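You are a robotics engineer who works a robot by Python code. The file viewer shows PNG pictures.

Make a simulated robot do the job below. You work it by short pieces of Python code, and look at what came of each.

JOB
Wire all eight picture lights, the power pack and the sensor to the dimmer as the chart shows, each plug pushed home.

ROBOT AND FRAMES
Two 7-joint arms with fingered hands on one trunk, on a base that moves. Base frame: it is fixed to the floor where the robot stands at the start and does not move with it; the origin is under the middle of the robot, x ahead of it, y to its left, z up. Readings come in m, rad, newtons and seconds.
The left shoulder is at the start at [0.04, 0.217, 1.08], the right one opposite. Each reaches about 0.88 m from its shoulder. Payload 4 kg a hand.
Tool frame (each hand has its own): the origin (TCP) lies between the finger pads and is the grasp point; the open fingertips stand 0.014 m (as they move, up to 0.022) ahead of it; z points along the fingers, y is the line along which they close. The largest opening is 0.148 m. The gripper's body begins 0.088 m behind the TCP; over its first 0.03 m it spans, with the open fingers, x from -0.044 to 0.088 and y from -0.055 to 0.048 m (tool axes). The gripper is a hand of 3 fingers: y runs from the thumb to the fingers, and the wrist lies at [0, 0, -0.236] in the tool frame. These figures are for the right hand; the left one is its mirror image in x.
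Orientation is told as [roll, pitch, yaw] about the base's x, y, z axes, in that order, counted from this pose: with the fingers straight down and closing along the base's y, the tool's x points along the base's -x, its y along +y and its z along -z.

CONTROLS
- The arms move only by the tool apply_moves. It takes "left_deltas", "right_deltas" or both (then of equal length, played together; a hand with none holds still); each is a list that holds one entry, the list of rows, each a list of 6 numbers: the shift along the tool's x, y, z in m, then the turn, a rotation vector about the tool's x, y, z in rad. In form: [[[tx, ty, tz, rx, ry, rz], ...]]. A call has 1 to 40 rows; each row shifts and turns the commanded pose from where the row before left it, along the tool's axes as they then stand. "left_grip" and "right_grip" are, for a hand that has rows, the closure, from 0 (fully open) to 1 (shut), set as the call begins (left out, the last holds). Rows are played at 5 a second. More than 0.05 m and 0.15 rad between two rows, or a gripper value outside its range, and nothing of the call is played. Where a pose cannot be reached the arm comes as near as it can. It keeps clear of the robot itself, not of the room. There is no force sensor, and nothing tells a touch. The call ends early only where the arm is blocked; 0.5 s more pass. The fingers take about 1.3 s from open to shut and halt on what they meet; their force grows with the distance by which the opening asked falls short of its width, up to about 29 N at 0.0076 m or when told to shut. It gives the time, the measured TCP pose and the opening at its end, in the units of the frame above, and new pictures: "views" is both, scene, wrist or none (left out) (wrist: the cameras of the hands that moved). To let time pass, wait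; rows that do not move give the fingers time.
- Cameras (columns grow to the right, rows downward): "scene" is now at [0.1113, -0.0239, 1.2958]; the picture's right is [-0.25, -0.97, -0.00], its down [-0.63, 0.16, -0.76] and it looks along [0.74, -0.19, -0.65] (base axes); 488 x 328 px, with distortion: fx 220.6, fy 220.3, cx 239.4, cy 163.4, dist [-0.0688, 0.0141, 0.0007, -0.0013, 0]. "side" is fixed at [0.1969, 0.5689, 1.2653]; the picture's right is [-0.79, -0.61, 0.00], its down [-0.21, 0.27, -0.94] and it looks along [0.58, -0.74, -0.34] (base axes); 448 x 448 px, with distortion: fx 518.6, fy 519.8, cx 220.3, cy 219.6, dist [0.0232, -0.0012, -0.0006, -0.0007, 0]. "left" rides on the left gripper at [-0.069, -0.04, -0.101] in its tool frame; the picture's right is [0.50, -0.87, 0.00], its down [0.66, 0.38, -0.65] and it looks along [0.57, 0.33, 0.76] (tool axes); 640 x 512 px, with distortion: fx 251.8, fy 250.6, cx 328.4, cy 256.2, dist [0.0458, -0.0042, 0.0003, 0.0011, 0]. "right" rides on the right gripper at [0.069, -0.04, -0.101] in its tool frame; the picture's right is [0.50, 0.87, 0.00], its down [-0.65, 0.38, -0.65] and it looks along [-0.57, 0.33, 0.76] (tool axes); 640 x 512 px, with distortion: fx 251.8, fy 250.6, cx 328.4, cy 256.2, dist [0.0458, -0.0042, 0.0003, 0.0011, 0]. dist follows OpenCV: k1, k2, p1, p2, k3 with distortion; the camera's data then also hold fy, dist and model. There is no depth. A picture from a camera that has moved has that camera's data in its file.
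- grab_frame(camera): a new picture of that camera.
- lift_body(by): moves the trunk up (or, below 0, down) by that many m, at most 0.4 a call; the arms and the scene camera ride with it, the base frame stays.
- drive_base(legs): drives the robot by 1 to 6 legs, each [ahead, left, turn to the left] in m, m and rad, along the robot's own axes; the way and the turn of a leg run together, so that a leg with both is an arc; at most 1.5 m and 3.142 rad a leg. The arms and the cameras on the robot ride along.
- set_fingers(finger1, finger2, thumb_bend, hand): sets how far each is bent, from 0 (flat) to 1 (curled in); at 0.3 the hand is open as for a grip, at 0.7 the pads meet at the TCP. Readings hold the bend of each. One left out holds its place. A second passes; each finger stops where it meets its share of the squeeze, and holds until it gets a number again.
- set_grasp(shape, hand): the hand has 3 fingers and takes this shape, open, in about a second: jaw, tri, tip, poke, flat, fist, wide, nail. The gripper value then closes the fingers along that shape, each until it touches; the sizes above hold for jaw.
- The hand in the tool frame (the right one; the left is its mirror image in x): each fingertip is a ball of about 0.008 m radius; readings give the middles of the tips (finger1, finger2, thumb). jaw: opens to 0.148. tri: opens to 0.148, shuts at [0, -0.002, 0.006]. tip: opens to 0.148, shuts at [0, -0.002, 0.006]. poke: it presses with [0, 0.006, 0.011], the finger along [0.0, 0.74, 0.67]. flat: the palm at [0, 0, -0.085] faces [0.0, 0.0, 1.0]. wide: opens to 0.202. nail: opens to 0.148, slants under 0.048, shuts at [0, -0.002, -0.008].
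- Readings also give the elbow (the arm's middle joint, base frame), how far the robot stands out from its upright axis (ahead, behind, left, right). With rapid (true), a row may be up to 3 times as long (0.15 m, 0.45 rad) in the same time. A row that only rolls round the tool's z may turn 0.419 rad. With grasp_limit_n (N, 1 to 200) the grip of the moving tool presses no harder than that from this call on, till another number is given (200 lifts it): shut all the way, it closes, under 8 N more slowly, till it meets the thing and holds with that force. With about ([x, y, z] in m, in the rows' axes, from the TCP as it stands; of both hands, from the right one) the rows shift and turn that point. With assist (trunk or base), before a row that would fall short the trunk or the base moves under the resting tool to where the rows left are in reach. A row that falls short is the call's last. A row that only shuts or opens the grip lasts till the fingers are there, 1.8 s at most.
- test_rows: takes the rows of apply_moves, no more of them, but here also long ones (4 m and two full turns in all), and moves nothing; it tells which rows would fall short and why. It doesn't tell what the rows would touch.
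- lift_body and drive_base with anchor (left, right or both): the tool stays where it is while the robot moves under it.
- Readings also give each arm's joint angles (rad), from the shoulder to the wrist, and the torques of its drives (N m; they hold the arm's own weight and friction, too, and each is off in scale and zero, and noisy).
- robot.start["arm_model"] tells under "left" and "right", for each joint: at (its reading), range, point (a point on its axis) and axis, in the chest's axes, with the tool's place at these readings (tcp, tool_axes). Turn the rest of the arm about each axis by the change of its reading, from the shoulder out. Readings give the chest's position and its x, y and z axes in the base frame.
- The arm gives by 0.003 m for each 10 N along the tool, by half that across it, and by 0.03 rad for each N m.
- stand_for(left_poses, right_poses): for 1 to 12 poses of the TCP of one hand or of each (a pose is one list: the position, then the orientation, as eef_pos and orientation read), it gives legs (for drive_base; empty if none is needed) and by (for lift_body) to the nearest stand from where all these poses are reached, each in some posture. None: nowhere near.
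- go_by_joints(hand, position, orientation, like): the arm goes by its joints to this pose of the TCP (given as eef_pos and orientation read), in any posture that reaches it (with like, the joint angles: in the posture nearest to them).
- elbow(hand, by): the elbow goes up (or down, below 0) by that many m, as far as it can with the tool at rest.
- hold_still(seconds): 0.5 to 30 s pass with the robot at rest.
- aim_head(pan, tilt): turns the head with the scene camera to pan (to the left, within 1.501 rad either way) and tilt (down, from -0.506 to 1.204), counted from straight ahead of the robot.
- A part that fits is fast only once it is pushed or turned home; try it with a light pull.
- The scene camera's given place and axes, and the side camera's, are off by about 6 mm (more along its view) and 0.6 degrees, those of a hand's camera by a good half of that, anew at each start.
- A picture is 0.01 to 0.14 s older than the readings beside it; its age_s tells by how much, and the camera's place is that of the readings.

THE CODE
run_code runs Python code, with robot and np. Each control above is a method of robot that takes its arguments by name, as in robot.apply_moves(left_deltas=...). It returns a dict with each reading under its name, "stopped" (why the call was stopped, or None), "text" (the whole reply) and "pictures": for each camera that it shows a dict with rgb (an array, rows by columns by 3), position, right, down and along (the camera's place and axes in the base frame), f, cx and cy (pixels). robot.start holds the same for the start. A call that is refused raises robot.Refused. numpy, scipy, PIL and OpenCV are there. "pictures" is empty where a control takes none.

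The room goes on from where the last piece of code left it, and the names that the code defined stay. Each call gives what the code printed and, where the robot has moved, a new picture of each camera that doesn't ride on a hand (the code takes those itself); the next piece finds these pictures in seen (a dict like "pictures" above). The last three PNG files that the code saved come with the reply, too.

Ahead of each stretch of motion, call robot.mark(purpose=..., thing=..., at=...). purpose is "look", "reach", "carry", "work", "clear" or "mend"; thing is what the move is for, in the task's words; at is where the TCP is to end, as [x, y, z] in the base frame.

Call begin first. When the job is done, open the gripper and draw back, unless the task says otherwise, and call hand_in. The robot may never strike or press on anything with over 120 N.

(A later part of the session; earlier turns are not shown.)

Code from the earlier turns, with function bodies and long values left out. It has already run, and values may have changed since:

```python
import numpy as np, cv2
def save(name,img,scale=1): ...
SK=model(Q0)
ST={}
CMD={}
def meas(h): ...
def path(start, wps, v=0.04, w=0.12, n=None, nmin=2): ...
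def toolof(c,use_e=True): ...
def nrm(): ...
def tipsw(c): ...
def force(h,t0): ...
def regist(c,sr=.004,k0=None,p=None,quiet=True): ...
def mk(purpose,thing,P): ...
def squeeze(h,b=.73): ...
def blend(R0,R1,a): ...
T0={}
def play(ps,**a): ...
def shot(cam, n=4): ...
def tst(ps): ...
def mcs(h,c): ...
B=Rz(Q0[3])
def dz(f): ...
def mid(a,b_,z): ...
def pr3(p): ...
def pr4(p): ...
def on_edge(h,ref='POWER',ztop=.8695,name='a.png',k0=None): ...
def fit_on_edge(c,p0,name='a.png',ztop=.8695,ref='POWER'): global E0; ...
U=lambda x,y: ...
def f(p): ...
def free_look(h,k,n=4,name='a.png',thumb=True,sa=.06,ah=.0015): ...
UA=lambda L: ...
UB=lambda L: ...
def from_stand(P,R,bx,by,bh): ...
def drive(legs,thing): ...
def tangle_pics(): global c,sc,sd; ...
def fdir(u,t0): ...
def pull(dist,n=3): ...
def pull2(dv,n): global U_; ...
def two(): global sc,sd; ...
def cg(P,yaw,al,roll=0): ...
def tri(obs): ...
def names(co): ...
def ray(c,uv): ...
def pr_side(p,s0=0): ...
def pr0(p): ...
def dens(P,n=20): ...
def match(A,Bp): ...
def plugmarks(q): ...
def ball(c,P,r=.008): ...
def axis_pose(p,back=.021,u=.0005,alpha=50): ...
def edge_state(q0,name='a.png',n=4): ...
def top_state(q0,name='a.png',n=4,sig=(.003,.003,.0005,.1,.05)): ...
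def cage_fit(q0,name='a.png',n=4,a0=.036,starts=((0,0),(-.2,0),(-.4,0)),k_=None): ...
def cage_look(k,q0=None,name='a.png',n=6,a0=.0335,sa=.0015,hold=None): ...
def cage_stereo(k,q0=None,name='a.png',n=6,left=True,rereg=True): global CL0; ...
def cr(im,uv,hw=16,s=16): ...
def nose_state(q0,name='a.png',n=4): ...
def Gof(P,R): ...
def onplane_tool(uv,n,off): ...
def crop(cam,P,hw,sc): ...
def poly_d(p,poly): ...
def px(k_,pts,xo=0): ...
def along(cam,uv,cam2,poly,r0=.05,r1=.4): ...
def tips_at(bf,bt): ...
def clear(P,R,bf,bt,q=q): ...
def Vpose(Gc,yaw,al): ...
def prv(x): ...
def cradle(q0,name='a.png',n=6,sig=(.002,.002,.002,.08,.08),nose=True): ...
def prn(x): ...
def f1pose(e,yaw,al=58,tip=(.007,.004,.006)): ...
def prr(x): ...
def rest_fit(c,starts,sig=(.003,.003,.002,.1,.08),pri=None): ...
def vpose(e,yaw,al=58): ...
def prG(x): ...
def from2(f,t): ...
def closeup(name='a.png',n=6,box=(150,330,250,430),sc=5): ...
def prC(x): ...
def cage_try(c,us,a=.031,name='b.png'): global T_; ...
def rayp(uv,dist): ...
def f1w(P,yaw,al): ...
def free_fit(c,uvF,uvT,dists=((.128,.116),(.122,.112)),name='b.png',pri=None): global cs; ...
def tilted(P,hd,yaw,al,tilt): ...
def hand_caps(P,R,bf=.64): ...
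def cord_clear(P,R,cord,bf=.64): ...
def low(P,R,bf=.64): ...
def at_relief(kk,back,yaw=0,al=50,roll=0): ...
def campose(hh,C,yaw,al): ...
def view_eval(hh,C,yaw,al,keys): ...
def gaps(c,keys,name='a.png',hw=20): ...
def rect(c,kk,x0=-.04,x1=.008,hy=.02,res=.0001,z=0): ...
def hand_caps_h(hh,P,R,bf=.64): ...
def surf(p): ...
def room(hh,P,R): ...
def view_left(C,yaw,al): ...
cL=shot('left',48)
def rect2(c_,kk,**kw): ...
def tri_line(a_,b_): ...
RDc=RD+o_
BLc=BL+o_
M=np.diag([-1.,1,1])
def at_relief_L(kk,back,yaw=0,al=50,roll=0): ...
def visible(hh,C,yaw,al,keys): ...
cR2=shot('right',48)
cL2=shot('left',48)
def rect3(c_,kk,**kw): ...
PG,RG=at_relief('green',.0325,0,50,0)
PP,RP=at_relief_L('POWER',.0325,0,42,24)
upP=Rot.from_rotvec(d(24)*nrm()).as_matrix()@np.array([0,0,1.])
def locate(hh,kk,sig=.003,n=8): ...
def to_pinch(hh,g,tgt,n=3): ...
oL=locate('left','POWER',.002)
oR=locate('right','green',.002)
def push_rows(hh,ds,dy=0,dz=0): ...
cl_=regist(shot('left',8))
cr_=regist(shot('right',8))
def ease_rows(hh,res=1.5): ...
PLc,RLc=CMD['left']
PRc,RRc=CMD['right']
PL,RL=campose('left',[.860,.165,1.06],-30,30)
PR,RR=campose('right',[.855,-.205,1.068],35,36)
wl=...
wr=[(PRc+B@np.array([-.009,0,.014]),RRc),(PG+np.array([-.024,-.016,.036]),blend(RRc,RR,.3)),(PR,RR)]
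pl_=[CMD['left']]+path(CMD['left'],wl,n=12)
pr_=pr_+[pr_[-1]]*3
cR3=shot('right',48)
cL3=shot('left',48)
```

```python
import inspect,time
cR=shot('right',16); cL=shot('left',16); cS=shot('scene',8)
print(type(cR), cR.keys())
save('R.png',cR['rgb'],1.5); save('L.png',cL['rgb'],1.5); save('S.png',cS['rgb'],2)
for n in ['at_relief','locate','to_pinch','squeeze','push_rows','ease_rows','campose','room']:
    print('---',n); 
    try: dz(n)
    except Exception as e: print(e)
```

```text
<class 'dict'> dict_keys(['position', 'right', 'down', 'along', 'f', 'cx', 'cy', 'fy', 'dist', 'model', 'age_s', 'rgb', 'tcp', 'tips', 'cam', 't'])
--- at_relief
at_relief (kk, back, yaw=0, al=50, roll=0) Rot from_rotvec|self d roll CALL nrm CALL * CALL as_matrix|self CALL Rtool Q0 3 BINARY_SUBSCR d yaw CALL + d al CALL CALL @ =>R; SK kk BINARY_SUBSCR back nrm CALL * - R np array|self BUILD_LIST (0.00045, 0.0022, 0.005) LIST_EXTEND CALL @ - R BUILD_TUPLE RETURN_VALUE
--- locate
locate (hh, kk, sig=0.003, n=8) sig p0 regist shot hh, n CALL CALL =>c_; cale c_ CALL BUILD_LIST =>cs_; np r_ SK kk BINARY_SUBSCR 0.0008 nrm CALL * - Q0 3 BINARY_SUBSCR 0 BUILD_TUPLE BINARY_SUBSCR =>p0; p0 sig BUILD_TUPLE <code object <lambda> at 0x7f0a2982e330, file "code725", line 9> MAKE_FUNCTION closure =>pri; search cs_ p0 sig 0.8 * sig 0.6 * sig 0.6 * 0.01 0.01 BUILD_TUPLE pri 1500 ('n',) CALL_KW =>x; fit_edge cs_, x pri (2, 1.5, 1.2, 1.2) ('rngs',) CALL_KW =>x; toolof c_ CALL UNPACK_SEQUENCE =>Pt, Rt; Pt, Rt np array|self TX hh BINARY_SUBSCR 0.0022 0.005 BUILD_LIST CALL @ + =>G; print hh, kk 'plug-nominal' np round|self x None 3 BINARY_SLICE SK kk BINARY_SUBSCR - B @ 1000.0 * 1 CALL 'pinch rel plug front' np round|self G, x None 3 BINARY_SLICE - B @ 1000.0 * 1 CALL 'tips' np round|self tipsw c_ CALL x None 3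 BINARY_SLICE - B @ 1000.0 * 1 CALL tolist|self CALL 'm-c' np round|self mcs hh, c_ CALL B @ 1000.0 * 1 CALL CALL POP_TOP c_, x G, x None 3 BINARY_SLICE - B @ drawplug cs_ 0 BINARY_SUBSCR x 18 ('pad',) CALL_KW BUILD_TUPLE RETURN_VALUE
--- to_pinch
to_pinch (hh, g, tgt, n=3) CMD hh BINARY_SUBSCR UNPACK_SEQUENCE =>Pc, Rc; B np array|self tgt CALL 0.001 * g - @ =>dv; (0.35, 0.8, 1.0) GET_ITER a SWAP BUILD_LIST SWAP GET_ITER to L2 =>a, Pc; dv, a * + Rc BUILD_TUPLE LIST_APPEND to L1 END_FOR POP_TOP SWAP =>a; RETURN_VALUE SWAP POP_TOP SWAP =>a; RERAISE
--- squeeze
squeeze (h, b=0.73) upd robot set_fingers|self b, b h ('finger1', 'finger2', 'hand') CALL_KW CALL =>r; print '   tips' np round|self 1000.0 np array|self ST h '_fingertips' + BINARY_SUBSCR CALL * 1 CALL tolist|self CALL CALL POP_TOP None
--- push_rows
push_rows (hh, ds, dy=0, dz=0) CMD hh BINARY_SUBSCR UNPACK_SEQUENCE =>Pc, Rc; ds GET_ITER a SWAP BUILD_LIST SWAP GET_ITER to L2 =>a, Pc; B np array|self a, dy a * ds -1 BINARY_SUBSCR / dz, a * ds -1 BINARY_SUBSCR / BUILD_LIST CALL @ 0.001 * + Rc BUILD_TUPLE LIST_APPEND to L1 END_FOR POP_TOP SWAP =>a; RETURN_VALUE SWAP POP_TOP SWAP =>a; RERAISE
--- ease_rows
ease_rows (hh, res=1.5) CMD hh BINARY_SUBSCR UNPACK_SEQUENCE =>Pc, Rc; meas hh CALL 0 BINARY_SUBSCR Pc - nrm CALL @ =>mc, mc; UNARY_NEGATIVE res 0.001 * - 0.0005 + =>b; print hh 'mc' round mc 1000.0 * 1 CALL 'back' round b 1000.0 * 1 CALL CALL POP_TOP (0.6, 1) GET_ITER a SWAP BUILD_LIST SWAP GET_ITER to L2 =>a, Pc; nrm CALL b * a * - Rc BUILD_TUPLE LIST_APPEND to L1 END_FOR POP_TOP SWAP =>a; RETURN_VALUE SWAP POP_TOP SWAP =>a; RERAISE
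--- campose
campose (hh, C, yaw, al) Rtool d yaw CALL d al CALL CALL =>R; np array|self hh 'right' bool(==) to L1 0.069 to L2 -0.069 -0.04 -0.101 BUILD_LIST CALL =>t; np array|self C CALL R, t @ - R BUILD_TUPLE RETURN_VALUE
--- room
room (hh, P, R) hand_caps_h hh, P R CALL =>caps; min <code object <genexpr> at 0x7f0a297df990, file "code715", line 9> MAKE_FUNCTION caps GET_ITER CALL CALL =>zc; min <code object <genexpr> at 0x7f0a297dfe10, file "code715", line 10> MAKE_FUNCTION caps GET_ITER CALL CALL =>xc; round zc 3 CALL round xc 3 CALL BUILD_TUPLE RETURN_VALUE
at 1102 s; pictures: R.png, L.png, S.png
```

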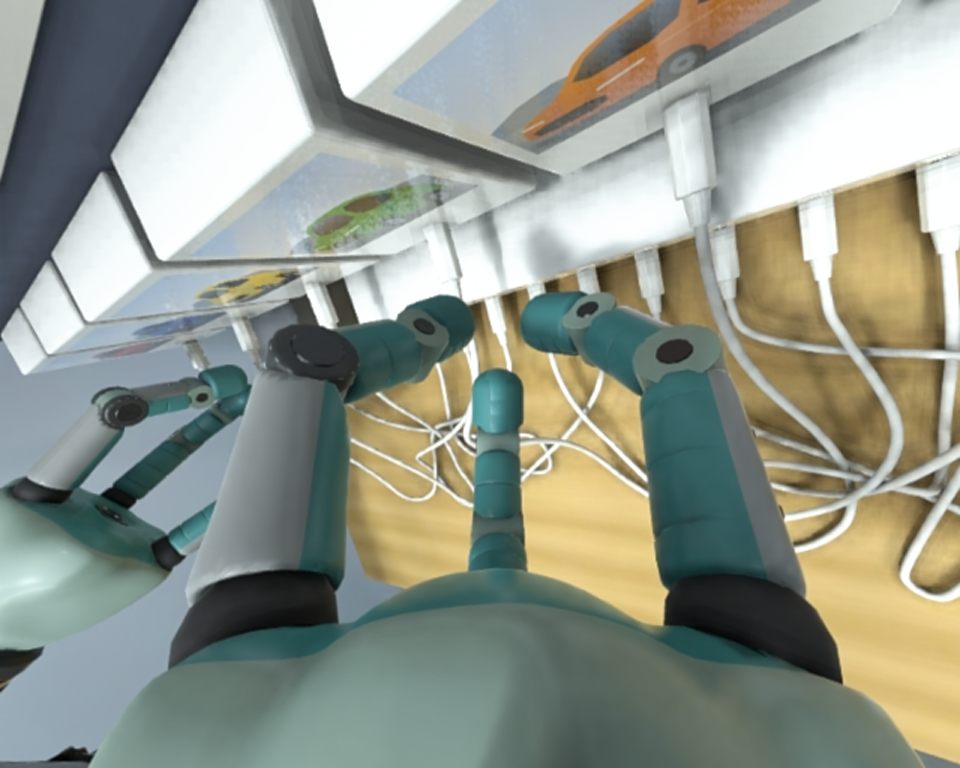

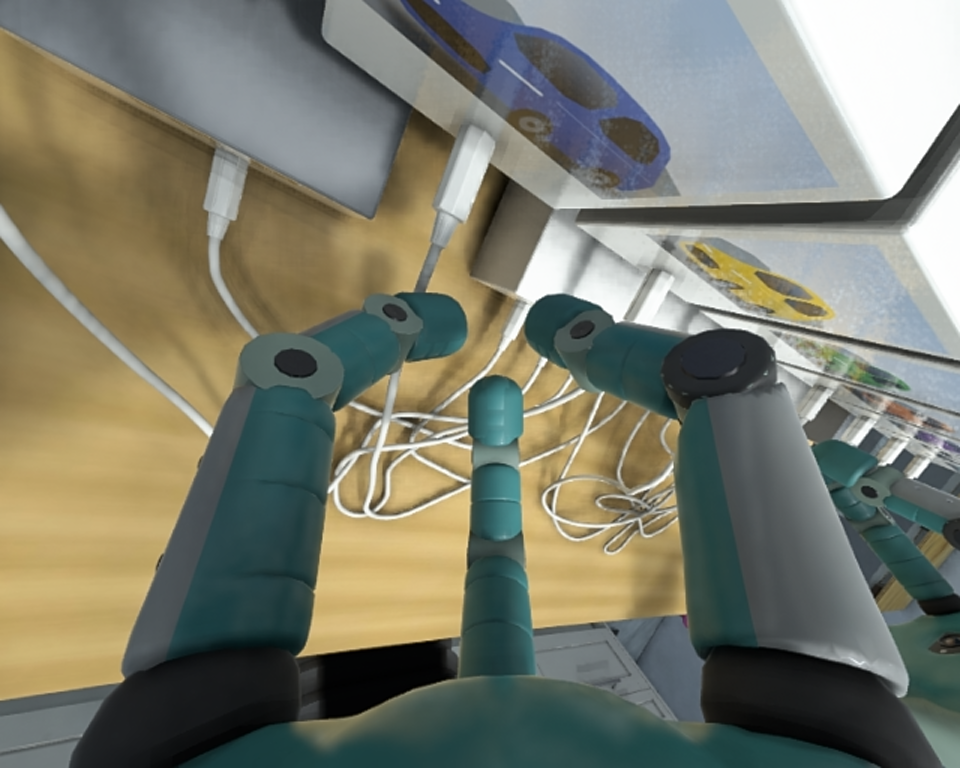

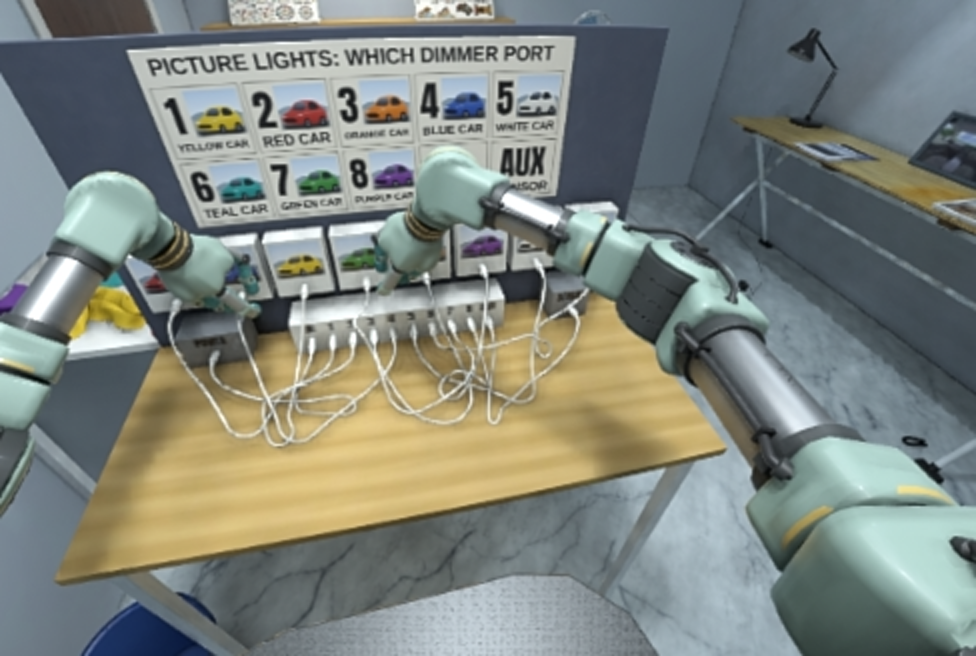

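```python
c=regist(shot('right',64))
ims=[rect3(c,kk) for kk in ['p4','p5','p6','p7','orange']]
print([i.shape for i in ims]); print(list(SK.keys()))
import cv2
save('gaps.png',np.hstack([i if i.ndim==3 else np.dstack([i]*3) for i in ims[:3]]),1)
save('gaps2.png',np.hstack([i if i.ndim==3 else np.dstack([i]*3) for i in ims[3:]]),1)
a=c['rgb'][100:220,400:640]
save('crop.png',cv2.resize(a,None,fx=5,fy=5,interpolation=cv2.INTER_CUBIC),1)
dz('rect3'); dz('rect')
```

```text
right  dropped [] e [0. 0. 0. 0. 0. 0.]
[(470, 320, 3), (470, 320, 3), (470, 320, 3), (470, 320, 3), (470, 320, 3)]
['IN', 'p1', 'p2', 'p3', 'p4', 'p5', 'p6', 'p7', 'p8', 'AUX', 'red', 'blue', 'yellow', 'green', 'orange', 'purple', 'white', 'teal', 'POWER', 'SENSOR']
rect3 (c_, kk, **kw) rect c_, kk BUILD_TUPLE -0.031 0.016 0.016 ('x0', 'x1', 'hy') BUILD_CONST_KEY_MAP kw DICT_MERGE CALL_FUNCTION_EX =>im; 255 im 255.0 / 1.2 ** * astype|self np uint8 CALL RETURN_VALUE
rect (c, kk, x0=-0.04, x1=0.008, hy=0.02, res=0.0001, z=0) np arange|self x1, x0 res UNARY_NEGATIVE CALL =>xs; np arange|self hy, hy UNARY_NEGATIVE res UNARY_NEGATIVE CALL =>ys; SK kk BINARY_SUBSCR xs None None BUILD_SLICE None None BUILD_TUPLE BINARY_SUBSCR B None None BUILD_SLICE 0 BUILD_TUPLE BINARY_SUBSCR * ys None None None BUILD_SLICE None BUILD_TUPLE BINARY_SUBSCR B None None BUILD_SLICE 1 BUILD_TUPLE BINARY_SUBSCR * + + np array|self 0 0 z BUILD_LIST CALL + =>Pw; np array|self proj c, Pw reshape|self -1 3 CALL CALL CALL reshape|self len xs CALL len ys CALL 2 CALL astype|self np float32 CALL =>uv; cv2 remap|self c 'rgb' BINARY_SUBSCR uv (Ellipsis, 0) BINARY_SUBSCR uv (Ellipsis, 1) BINARY_SUBSCR cv2 INTER_CUBIC CALL copy|self CALL =>im; (0, -0.0251, -0.036) GET_ITER to L2 =>xm; int round x1, xm - res / CALL CALL =>r_; cv2 line|self im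 0 r_ BUILD_TUPLE 25 r_ BUILD_TUPLE (255, 0, 0) 1 CALL POP_TOP cv2 line|self im, im shape 1 BINARY_SUBSCR 25 - r_ BUILD_TUPLE im shape 1 BINARY_SUBSCR r_ BUILD_TUPLE (255, 0, 0) 1 CALL POP_TOP to L1 END_FOR POP_TOP cv2 putText|self im, kk 4 im shape 0 BINARY_SUBSCR 8 - BUILD_TUPLE 0 0.6 (255, 0, 0) 2 CALL POP_TOP im RETURN_VALUE
at 1102 s; pictures: gaps.png, gaps2.png, crop.png
```

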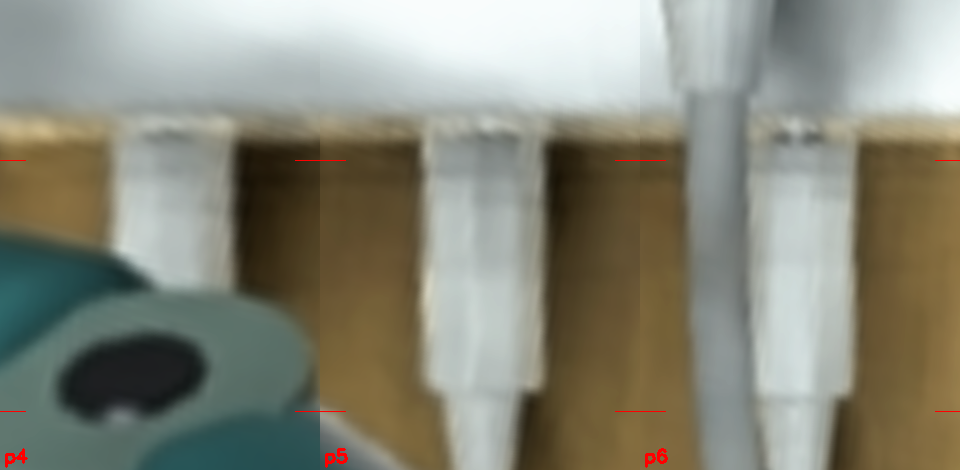

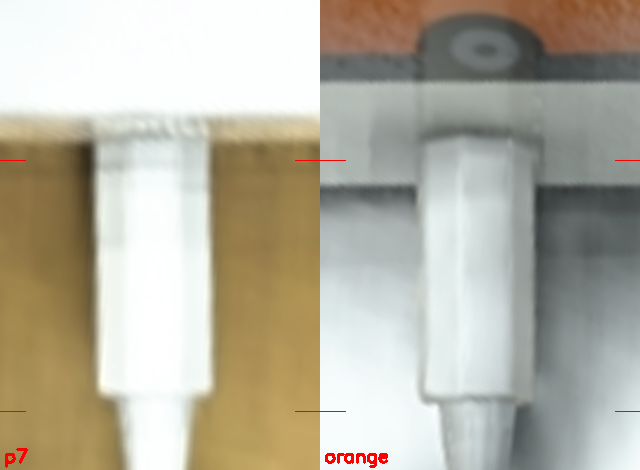

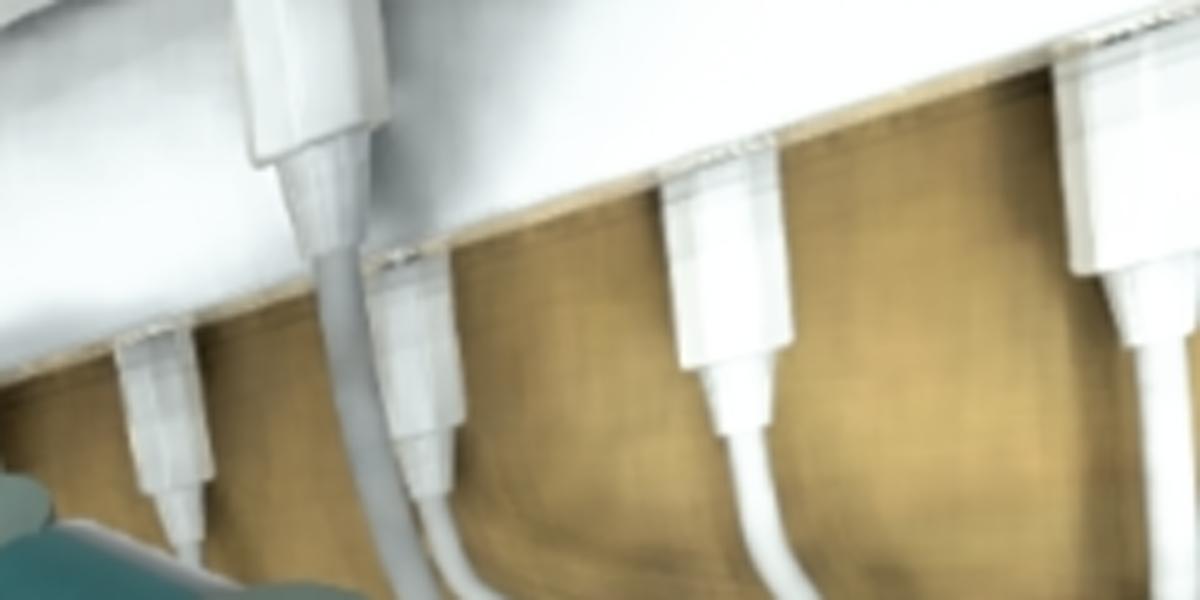

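```python
L=[]
for n,v in list(globals().items()):
    if isinstance(v,dict) and 'rgb' in v and 't' in v:
        L.append((v['t'],n,v.get('cam'),np.round(v['position'],3).tolist()))
    elif isinstance(v,(list,tuple)) and len(v) and isinstance(v[0],dict) and 'rgb' in v[0] and 't' in v[0]:
        for i,u in enumerate(v):
            if isinstance(u,dict) and 'rgb' in u: L.append((u['t'],f'{n}[{i}]',u.get('cam'),np.round(u['position'],3).tolist()))
    elif isinstance(v,dict):
        for kk_,u in v.items():
            if isinstance(u,dict) and 'rgb' in u and 't' in u: L.append((u['t'],f'{n}[{kk_!r}]',u.get('cam'),np.round(u['position'],3).tolist()))
for x in sorted(L,key=lambda x:x[0])[-40:]: print(x)
```

```text
(395.5, 'm2', 'right', [0.808, -0.266, 1.032])
(638.4, 'c2', 'right', [0.826, 0.053, 1.028])
(640.5, 'cw', 'right', [0.83, 0.05, 1.033])
(672.5, 'cs2[0]', 'right', [0.818, 0.143, 0.988])
(704.8, 'cs_[0]', 'right', [0.823, 0.253, 0.93])
(732.6, 'out[0]', 'right', [0.79, 0.162, 0.912])
(742.2, 'scc', 'scene', [0.306, 0.051, 1.365])
(742.2, 'cprev', 'right', [0.843, 0.154, 1.04])
(797.4, 'sdc', 'side', [0.192, 0.575, 1.264])
(811.9, 'ca', 'right', [0.735, -0.291, 1.082])
(811.9, 'cA', 'right', [0.737, -0.291, 1.077])
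(813.4, 'cB', 'right', [0.666, -0.344, 1.032])
(813.4, 'cb', 'right', [0.665, -0.344, 1.038])
(820.6, 'c0c', 'right', [0.673, -0.298, 0.927])
(864.4, 'cd', 'side', [0.197, 0.569, 1.265])
(904.3, 'c0[0]', 'right', [0.576, -0.499, 0.94])
(982.9, 'CL0', 'left', [0.652, 0.276, 1.042])
(986.0, 'im0', 'left', [0.651, 0.276, 1.043])
(990.8, 'cl', 'left', [0.652, 0.275, 1.043])
(994.4, 'sc', 'scene', [0.23, -0.125, 1.368])
(1013.4, 'l', 'left', [0.651, 0.275, 1.043])
(1030.2, 'prev', 'right', [0.745, -0.485, 0.955])
(1041.1, 'cs[0]', 'right', [0.713, -0.574, 0.937])
(1044.5, 'c1', 'right', [0.673, -0.491, 0.914])
(1069.1, 's', 'scene', [0.23, -0.126, 1.365])
(1069.1, 'sd', 'side', [0.197, 0.569, 1.265])
(1069.1, 'cc', 'right', [0.798, -0.597, 1.067])
(1084.5, 'sd2', 'side', [0.197, 0.569, 1.265])
(1087.1, 'cR2', 'right', [0.855, -0.206, 1.07])
(1087.1, 'cL2', 'left', [0.87, 0.225, 1.069])
(1092.2, 'oR[0]', 'right', [0.81, -0.161, 1.021])
(1092.2, 'oL[0]', 'left', [0.797, 0.205, 0.955])
(1096.1, 'cl_', 'left', [0.803, 0.208, 0.954])
(1096.1, 'cr_', 'right', [0.813, -0.161, 1.021])
(1101.5, 'c', 'right', [0.854, -0.207, 1.069])
(1101.5, 'cL', 'left', [0.862, 0.162, 1.06])
(1101.5, 'cR', 'right', [0.854, -0.207, 1.069])
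(1101.5, 'cR3', 'right', [0.854, -0.207, 1.069])
(1101.5, 'cL3', 'left', [0.862, 0.162, 1.06])
(1101.5, 'cS', 'scene', [0.232, -0.125, 1.363])
at 1102 s; pictures: none, as the robot has not moved
```

```python
def gapimg(c_,kk,res=0.00005):
    im=rect(c_,kk,x0=-0.006,x1=0.008,hy=0.008,res=res).astype(float)
    return np.clip(im,0,255).astype(np.uint8)
cLL=regist(shot('left',64))
row1=[gapimg(c,kk) for kk in ['p4','p5','p6','p7']]
row2=[gapimg(c,kk) for kk in ['p8','orange','green','p2']]
row3=[gapimg(cLL,kk) for kk in ['POWER','blue','IN','yellow']]
save('g.png',np.vstack([np.hstack(row1),np.hstack(row2),np.hstack(row3)]),1)
row1=[gapimg(cR2,kk) for kk in ['p5','p6','p7','green']]
row2=[gapimg(cL2,kk) for kk in ['POWER','red','blue','IN']]
save('g2.png',np.vstack([np.hstack(row1),np.hstack(row2)]),1)
```

```text
left  dropped [] e [0. 0. 0. 0. 0. 0.]
at 1102 s; pictures: g.png, g2.png
```

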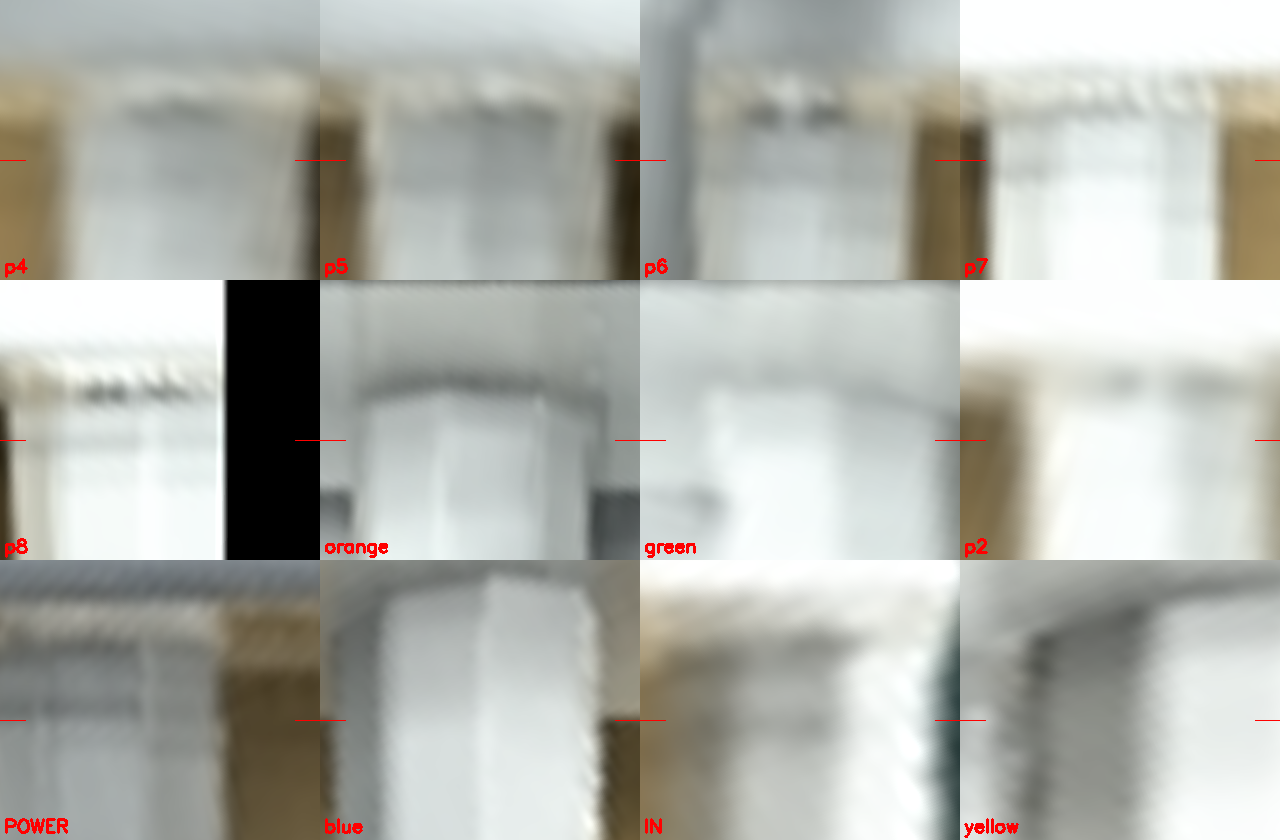

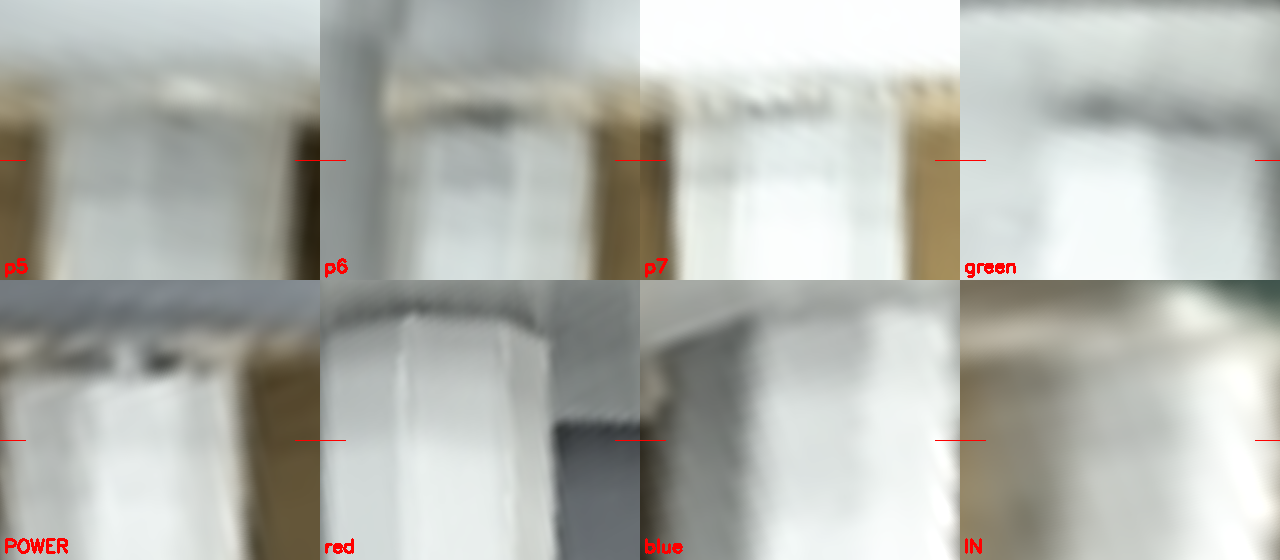

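```python
from scipy.spatial.transform import Rotation as Rot
def fitpar(f,kk,Rm):
    from scipy.optimize import least_squares
    r=least_squares(lambda p: Rot.from_matrix(f(kk,.0325,*p)[1].T@Rm).as_rotvec(),[0,45,0])
    return np.round(r.x,1)
print('green',fitpar(at_relief,'green',toolof(oR[0])[1]))
print('POWER',fitpar(at_relief_L,'POWER',toolof(oL[0])[1]))
dz('at_relief_L'); dz('path'); dz('play'); dz('tst'); dz('mk'); dz('cord_clear'); dz('low'); dz('force'); dz('tri_line'); dz('tri_px'); dz('tri_along')
for yaw,al,ro in [(0,40,0),(0,45,0),(0,50,0),(-10,45,0),(10,45,0)]:
    print(yaw,al,ro,'R',room('right',*at_relief('orange',.0325,yaw,al,ro)),'L',room('left',*at_relief_L('red',.0325,yaw,al,ro)))
```

```text
green [ 0.2 50.2  0.5]
POWER [-0.2 42.  24.4]
at_relief_L (kk, back, yaw=0, al=50, roll=0) Rot from_rotvec|self d roll CALL nrm CALL * CALL as_matrix|self CALL Rtool Q0 3 BINARY_SUBSCR d yaw CALL + d al CALL CALL @ =>R; SK kk BINARY_SUBSCR back nrm CALL * - R np array|self TX 'left' BINARY_SUBSCR 0.0022 0.005 BUILD_LIST CALL @ - R BUILD_TUPLE RETURN_VALUE
path (start, wps, v=0.04, w=0.12, n=None, nmin=2) start 0 BINARY_SUBSCR BUILD_LIST wps GET_ITER p _ SWAP BUILD_LIST SWAP GET_ITER to L2 UNPACK_SEQUENCE =>p, _; np array|self p float CALL LIST_APPEND to L1 END_FOR POP_TOP SWAP =>_; =>p; + =>Ps, start; 1 BINARY_SUBSCR BUILD_LIST wps GET_ITER _ r SWAP BUILD_LIST SWAP GET_ITER to L4 UNPACK_SEQUENCE =>_, r; r LIST_APPEND to L3 END_FOR POP_TOP SWAP =>r; =>_; + =>Rs; range len wps CALL CALL GET_ITER i SWAP BUILD_LIST SWAP GET_ITER to L6 =>i; Rot from_matrix|self Rs, i BINARY_SUBSCR T Rs, i 1 + BINARY_SUBSCR @ CALL as_rotvec|self CALL LIST_APPEND to L5 END_FOR POP_TOP =>rv; =>i; np array|self range len wps CALL CALL GET_ITER i SWAP BUILD_LIST SWAP GET_ITER to L8 =>i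; max np linalg norm|self Ps, i 1 + BINARY_SUBSCR Ps, i BINARY_SUBSCR - CALL v / np linalg norm|self rv, i BINARY_SUBSCR CALL w / 0.001 CALL LIST_APPEND to L7 END_FOR POP_TOP SWAP =>i; CALL =>d; np r_ 0 np cumsum|self d CALL BUILD_TUPLE BINARY_SUBSCR =>s; PchipInterpolator s np array|self Ps CALL CALL =>f; n COPY TO_BOOL to L9 POP_TOP max nmin int np ceil|self s -1 BINARY_SUBSCR 1.0 * 1.5 + CALL CALL CALL =>N; np minimum|self 1 np minimum|self np arange|self N CALL 1 + N np arange|self N CALL - CALL 2.2 / CALL =>sp; np cumsum|self sp CALL sp sum|self CALL / s -1 BINARY_SUBSCR * =>u; BUILD_LIST =>out; u GET_ITER to L11 =>x; min np searchsorted|self s x 'right' ('side',) CALL_KW 1 - len wps CALL 1 - CALL =>i; x s, i BINARY_SUBSCR - d, i BINARY_SUBSCR / =>a; out append|self f min x s -1 BINARY_SUBSCR CALL CALL Rs, i BINARY_SUBSCR Rot from_rotvec|self rv, i BINARY_SUBSCR min a 1 CALL * CALL as_matrix|self CALL @ BUILD_TUPLE CALL POP_TOP to L10 END_FOR POP_TOP out RETURN_VALUE SWAP POP_TOP SWAP =>_; =>p; RERAISE SWAP POP_TOP SWAP =>r; =>_; RERAISE SWAP POP_TOP SWAP =>i; RERAISE SWAP POP_TOP SWAP =>i; RERAISE
play (ps, **a) ps GET_ITER h SWAP BUILD_MAP SWAP GET_ITER to L2 =>h, h; rows_of CMD h BINARY_SUBSCR ps, h BINARY_SUBSCR CALL MAP_ADD to L1 END_FOR POP_TOP =>rows; =>h; len list rows values|self CALL CALL 0 BINARY_SUBSCR CALL =>N; range 0 N 40 CALL GET_ITER to L9 =>i; upd robot apply_moves () BUILD_MAP ps GET_ITER h SWAP BUILD_MAP SWAP GET_ITER to L5 =>h, h; '_deltas' + rows, h BINARY_SUBSCR i, i 40 + BINARY_SLICE BUILD_LIST MAP_ADD to L4 END_FOR POP_TOP SWAP =>h; DICT_MERGE i 0 bool(==) to L6 a to L7 BUILD_MAP DICT_MERGE CALL_FUNCTION_EX CALL =>r; r get|self 'stopped' CALL TO_BOOL to L8 to L3 print r 'text' BINARY_SUBSCR CALL POP_TOP POP_TOP to L10 END_FOR POP_TOP ps GET_ITER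 to L14 =>h; r get|self 'stopped' CALL TO_BOOL to L12 ps, h BINARY_SUBSCR -1 BINARY_SUBSCR to L13 meas h CALL CMD h =>; info h CALL POP_TOP to L11 END_FOR POP_TOP r RETURN_VALUE SWAP POP_TOP SWAP =>h; RERAISE SWAP POP_TOP SWAP =>h; RERAISE
tst (ps) robot test_rows () BUILD_MAP ps GET_ITER h SWAP BUILD_MAP SWAP GET_ITER to L2 =>h, h; '_deltas' + rows_of CMD h BINARY_SUBSCR ps, h BINARY_SUBSCR CALL None 40 BINARY_SLICE BUILD_LIST MAP_ADD to L1 END_FOR POP_TOP SWAP =>h; DICT_MERGE CALL_FUNCTION_EX =>r; print len list ps values|self CALL CALL 0 BINARY_SUBSCR CALL 'rows:' r 'text' BINARY_SUBSCR CALL POP_TOP r 'text' BINARY_SUBSCR startswith|self 'every row' CALL RETURN_VALUE SWAP POP_TOP SWAP =>h; RERAISE
mk (purpose, thing, P) robot mark|self purpose, thing P GET_ITER x SWAP BUILD_LIST SWAP GET_ITER to L2 =>x; float x CALL LIST_APPEND to L1 END_FOR POP_TOP SWAP =>x; ('purpose', 'thing', 'at') CALL_KW POP_TOP None SWAP POP_TOP SWAP =>x; RERAISE
cord_clear (P, R, cord, bf=0.64) np array|self cord CALL =>cord; np vstack|self zip cord None -1 BINARY_SLICE cord 1 None BINARY_SLICE CALL GET_ITER a_ b_ SWAP BUILD_LIST SWAP GET_ITER to L2 UNPACK_SEQUENCE =>a_, b_; np linspace|self a_, b_ 8 CALL LIST_APPEND to L1 END_FOR POP_TOP SWAP =>b_; =>a_; CALL =>pts; BUILD_MAP =>o; hand_caps P, R bf CALL GET_ITER to L4 UNPACK_SEQUENCE =>a_, b_; =>r_, nm; np clip|self pts, a_ - b_, a_ - @ b_, a_ - b_, a_ - @ / 0 1 CALL =>t; np linalg norm|self pts, a_ - t None None BUILD_SLICE None BUILD_TUPLE BINARY_SUBSCR b_, a_ - * - 1 ('axis',) CALL_KW min|self CALL r_ - 0.002 - =>dd; min o get|self nm 9 CALL dd CALL o, nm =>; to L3 END_FOR POP_TOP o items|self CALL GET_ITER n v SWAP BUILD_MAP SWAP GET_ITER to L6 UNPACK_SEQUENCE =>n, v; n int round v 1000.0 * CALL CALL MAP_ADD to L5 END_FOR POP_TOP SWAP =>v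; =>n; RETURN_VALUE SWAP POP_TOP SWAP =>b_; =>a_; RERAISE SWAP POP_TOP SWAP =>v; =>n; RERAISE
low (P, R, bf=0.64) round min <code object <genexpr> at 0x7f0a297dfcf0, file "code706", line 28> MAKE_FUNCTION hand_caps P, R bf CALL GET_ITER CALL CALL 0.7995 - 3 CALL RETURN_VALUE
force (h, t0) jacF h CALL nrm CALL @ =>J; np array|self ST h '_joint torques' + BINARY_SUBSCR CALL t0 - =>d; 1 np array|self BUILD_LIST (0.5, 0.4, 0.25, 0.3, 0.07, 0.07, 0.06) LIST_EXTEND CALL 2 ** / =>w; round float J, d * w * sum|self CALL J, J * w * sum|self CALL / CALL 1 CALL RETURN_VALUE
tri_line (a_, b_) a_ GET_ITER uv SWAP BUILD_LIST SWAP GET_ITER to L2 =>uv; along s uv sd2 b_ 0.6 1.1 CALL LIST_APPEND to L1 END_FOR POP_TOP =>o; =>uv; np array|self o GET_ITER x SWAP BUILD_LIST SWAP GET_ITER to L4 =>x, x; 0 BINARY_SUBSCR LIST_APPEND to L3 END_FOR POP_TOP SWAP =>x; CALL np round|self o GET_ITER x SWAP BUILD_LIST SWAP GET_ITER to L6 =>x, x; 1 BINARY_SUBSCR LIST_APPEND to L5 END_FOR POP_TOP SWAP =>x; 1 CALL BUILD_TUPLE RETURN_VALUE SWAP POP_TOP SWAP =>uv; RERAISE SWAP POP_TOP SWAP =>x; RERAISE SWAP POP_TOP SWAP =>x; RERAISE
Traceback (most recent call last):
  File "code734", line 8, in <module>
    dz('at_relief_L'); dz('path'); dz('play'); dz('tst'); dz('mk'); dz('cord_clear'); dz('low'); dz('force'); dz('tri_line'); dz('tri_px'); dz('tri_along')
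                                                                                                                              ~~^^^^^^^^^^
  File "code267", line 5, in dz
    f=globals()[f]; out=[]
      ~~~~~~~~~^^^
KeyError: 'tri_px'
at 1102 s; pictures: none, as the robot has not moved
```

```python
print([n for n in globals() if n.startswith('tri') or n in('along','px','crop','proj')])
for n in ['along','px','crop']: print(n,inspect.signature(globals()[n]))
for yaw,al,ro in [(0,45,0),(0,50,0),(0,55,0)]:
    print(yaw,al,ro,'R',room('right',*at_relief('orange',.0325,yaw,al,ro)),'L',room('left',*at_relief_L('red',.0325,yaw,al,ro)))
sd3=shot('side',32); s3=shot('scene',32)
a=s3['rgb'][125:225,70:310]
save('S.png',cv2.resize(a,None,fx=5,fy=5,interpolation=cv2.INTER_CUBIC),1)
save('side.png',sd3['rgb'],2)
```

```text
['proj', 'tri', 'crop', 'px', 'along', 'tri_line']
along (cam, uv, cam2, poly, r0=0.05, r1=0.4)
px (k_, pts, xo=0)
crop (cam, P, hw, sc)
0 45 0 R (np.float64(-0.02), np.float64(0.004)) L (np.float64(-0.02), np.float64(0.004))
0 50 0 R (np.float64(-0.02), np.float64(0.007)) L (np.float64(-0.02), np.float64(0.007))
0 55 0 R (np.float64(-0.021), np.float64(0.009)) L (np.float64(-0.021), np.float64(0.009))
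at 1102 s; pictures: S.png, side.png
```

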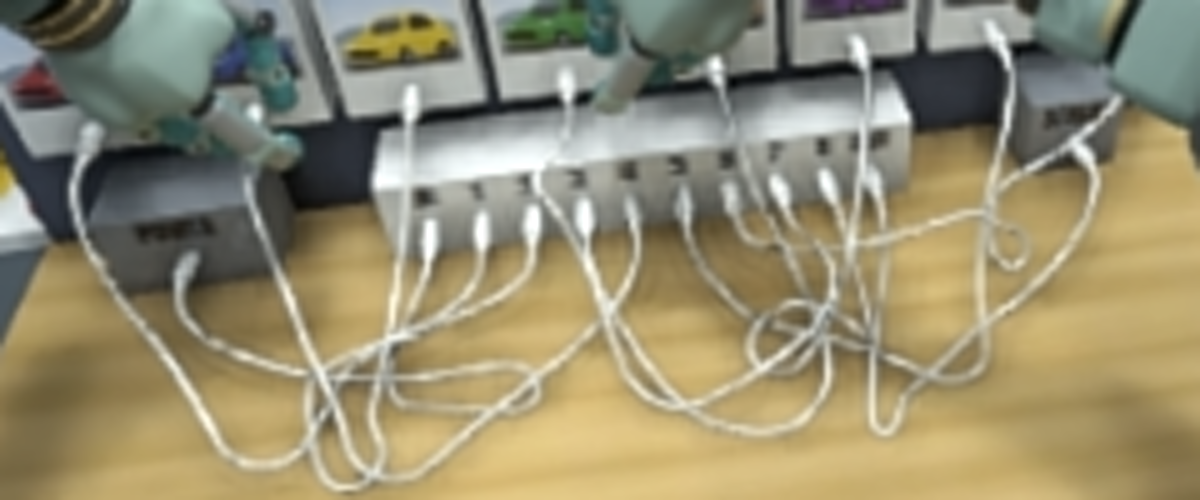

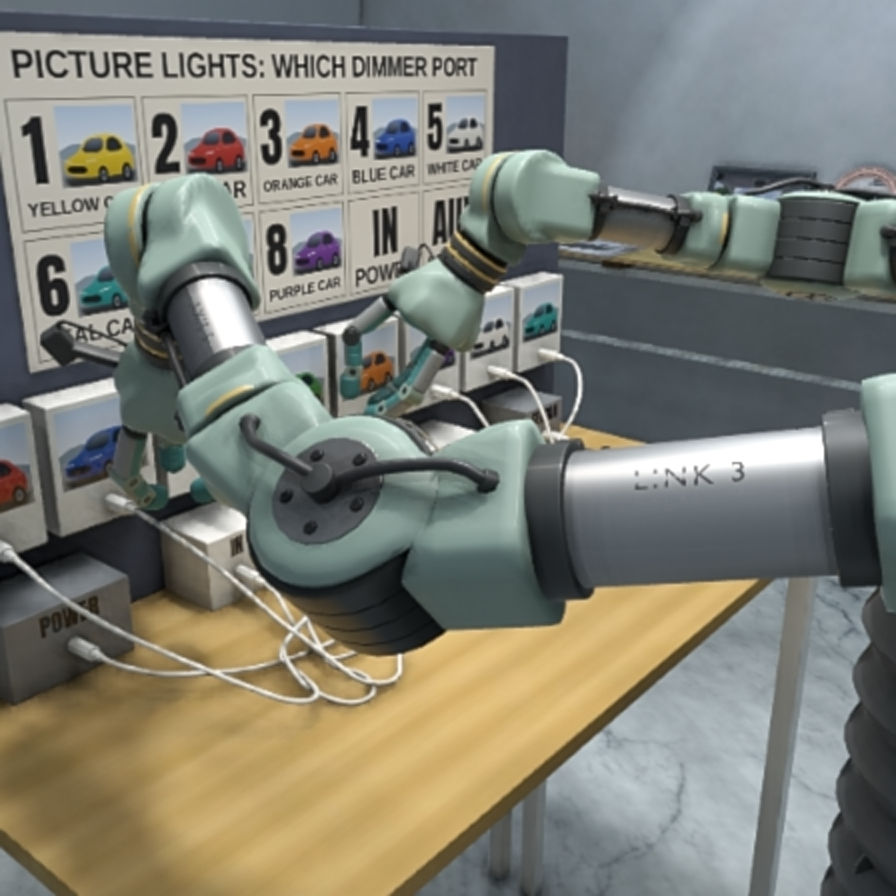

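```python
up=np.array([0,0,1.])
PR,RR=at_relief('orange',.0325,0,50,0); PL,RL=at_relief_L('red',.0325,0,50,0)
print('green room',room('right',*at_relief('green',.0325,0,50,0)))
wR=[(PR+up*.030-nrm()*.008,blend(CMD['right'][1],RR,.8)),(PR+up*.012,RR)]
wL=[(PL+up*.034-nrm()*.010+np.array([0,-.02,0]),blend(CMD['left'][1],RL,.8)),(PL+up*.012,RL)]
psR=path(CMD['right'],wR,n=9); psL=path(CMD['left'],wL,n=9)
tst({'right':psR,'left':psL})
for (p,r),(p2,r2) in zip(psR,psL): print(np.round(p,3),room('right',p,r),np.round(p2,3),room('left',p2,r2))
```

```text
green room (np.float64(-0.02), np.float64(0.007))
9 rows: every row is in reach
left fingertips at the last pose, as now bent (base frame): [[0.871, 0.237, 0.927], [0.871, 0.204, 0.927], [0.89, 0.219, 0.95]]
right fingertips at the last pose, as now bent (base frame): [[0.86, -0.214, 0.929], [0.86, -0.182, 0.929], [0.877, -0.199, 0.95]]
[ 0.838 -0.141  0.963] (np.float64(0.023), np.float64(0.018)) [0.84  0.106 0.954] (np.float64(0.018), np.float64(0.022))
[ 0.839 -0.156  0.963] (np.float64(0.023), np.float64(0.026)) [0.842 0.124 0.957] (np.float64(0.02), np.float64(0.028))
[ 0.841 -0.17   0.962] (np.float64(0.021), np.float64(0.025)) [0.845 0.142 0.958] (np.float64(0.021), np.float64(0.026))
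[ 0.843 -0.182  0.961] (np.float64(0.02), np.float64(0.022)) [0.849 0.159 0.959] (np.float64(0.021), np.float64(0.023))
[ 0.847 -0.19   0.96 ] (np.float64(0.017), np.float64(0.019)) [0.853 0.175 0.96 ] (np.float64(0.02), np.float64(0.021))
[ 0.85  -0.195  0.958] (np.float64(0.014), np.float64(0.016)) [0.858 0.19  0.96 ] (np.float64(0.018), np.float64(0.017))
[ 0.854 -0.196  0.955] (np.float64(0.011), np.float64(0.013)) [0.863 0.205 0.96 ] (np.float64(0.016), np.float64(0.014))
[ 0.858 -0.197  0.945] (np.float64(-0.001), np.float64(0.01)) [0.868 0.216 0.947] (np.float64(0.001), np.float64(0.01))
[ 0.861 -0.197  0.938] (np.float64(-0.008), np.float64(0.007)) [0.872 0.222 0.938] (np.float64(-0.008), np.float64(0.007))
at 1102 s; pictures: scene, side
```

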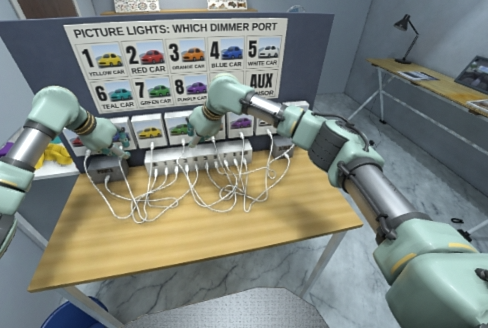

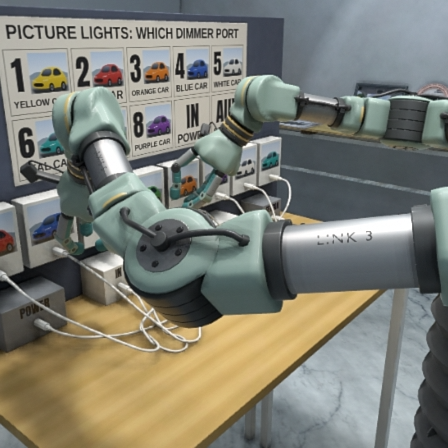

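```python
mk('reach',"orange light's plug (right) and red light's plug (left)",PR)
play({'right':psR,'left':psL},right_grip=.865,left_grip=.865)
oR=locate('right','orange'); oL=locate('left','red')
save('oR.png',oR[3],1); save('oL.png',oL[3],1)
```

```text
right t=1104.6 m-c [ 0.7 -1.3  3.4] q [ 1.35  0.35 -1.35  1.4   0.98 -1.46 -1.58]
  left t=1104.6 m-c [ 1.4 -2.  -0.2] q [ 1.01  0.6  -0.64  1.35  1.01 -1.35 -2.39]
   right  dropped [] e [0. 0. 0. 0. 0. 0.]
   edges [80] sd mm [0.75 0.55 1.03] deg [0.6 0.8]
right orange plug-nominal [-0.2 -0.3  0.6] pinch rel plug front [-32.4  -0.3  13.6] tips [[-36.9, -15.1, 7.8], [-36.3, 15.8, 7.3], [-19.6, 0.5, 28.7]] m-c [-0.1 -0.6  2.2]
   left  dropped [] e [0. 0. 0. 0. 0. 0.]
   edges [101] sd mm [0.73 0.53 0.91] deg [0.5 0.8]
left red plug-nominal [ 2.4 -2.2 -5.3] pinch rel plug front [-32.8  -1.1  13.2] tips [[-36.2, 14.1, 8.0], [-35.8, -17.6, 6.3], [-18.8, -1.3, 27.9]] m-c [ 2.1 -3.3 -4.1]
at 1105 s; pictures: scene, side, oR.png, oL.png
```

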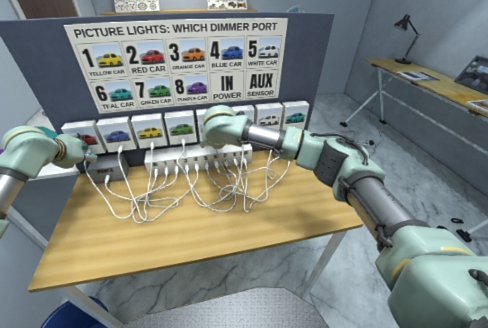

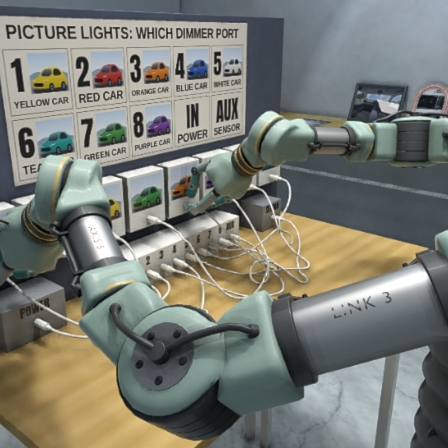

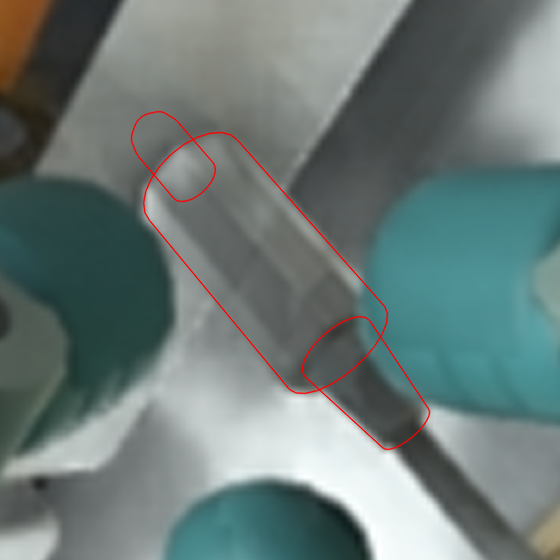

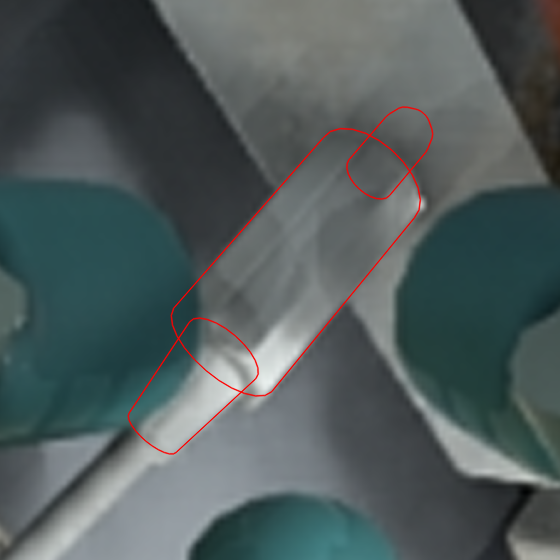

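```python
mk('reach',"orange light's plug (right) and red light's plug (left)",to_pinch('right',oR[2],(-32,0,0))[-1][0])
play({'right':to_pinch('right',oR[2],(-32,0,0)),'left':to_pinch('left',oL[2],(-32.5,0,0))})
oR=locate('right','orange'); oL=locate('left','red')
save('oR.png',oR[3],1); save('oL.png',oL[3],1)
```

```text
right t=1105.7 m-c [-0.6 -1.5  3.3] q [ 1.32  0.34 -1.36  1.39  0.95 -1.44 -1.57]
  left t=1105.7 m-c [ 1.8 -1.9 -1.2] q [ 0.99  0.6  -0.65  1.34  0.99 -1.32 -2.4 ]
   right  dropped [] e [0. 0. 0. 0. 0. 0.]
   edges [92] sd mm [0.65 0.52 0.93] deg [0.5 0.7]
right orange plug-nominal [ 0.3  0.6 -1.3] pinch rel plug front [-33.7  -0.9   1.9] tips [[-38.2, -15.6, -3.9], [-37.6, 15.3, -4.5], [-20.9, -0.1, 17.0]] m-c [-1.4 -0.7  2.2]
   left  dropped [] e [0. 0. 0. 0. 0. 0.]
   edges [97] sd mm [0.83 0.62 0.93] deg [0.5 0.7]
left red plug-nominal [-0.8 -2.9 -6. ] pinch rel plug front [-29.2   1.8   2.1] tips [[-32.6, 16.9, -3.1], [-32.2, -14.8, -4.7], [-15.1, 1.5, 16.8]] m-c [ 2.2 -2.2 -2.8]
at 1106 s; pictures: scene, side, oR.png, oL.png
```

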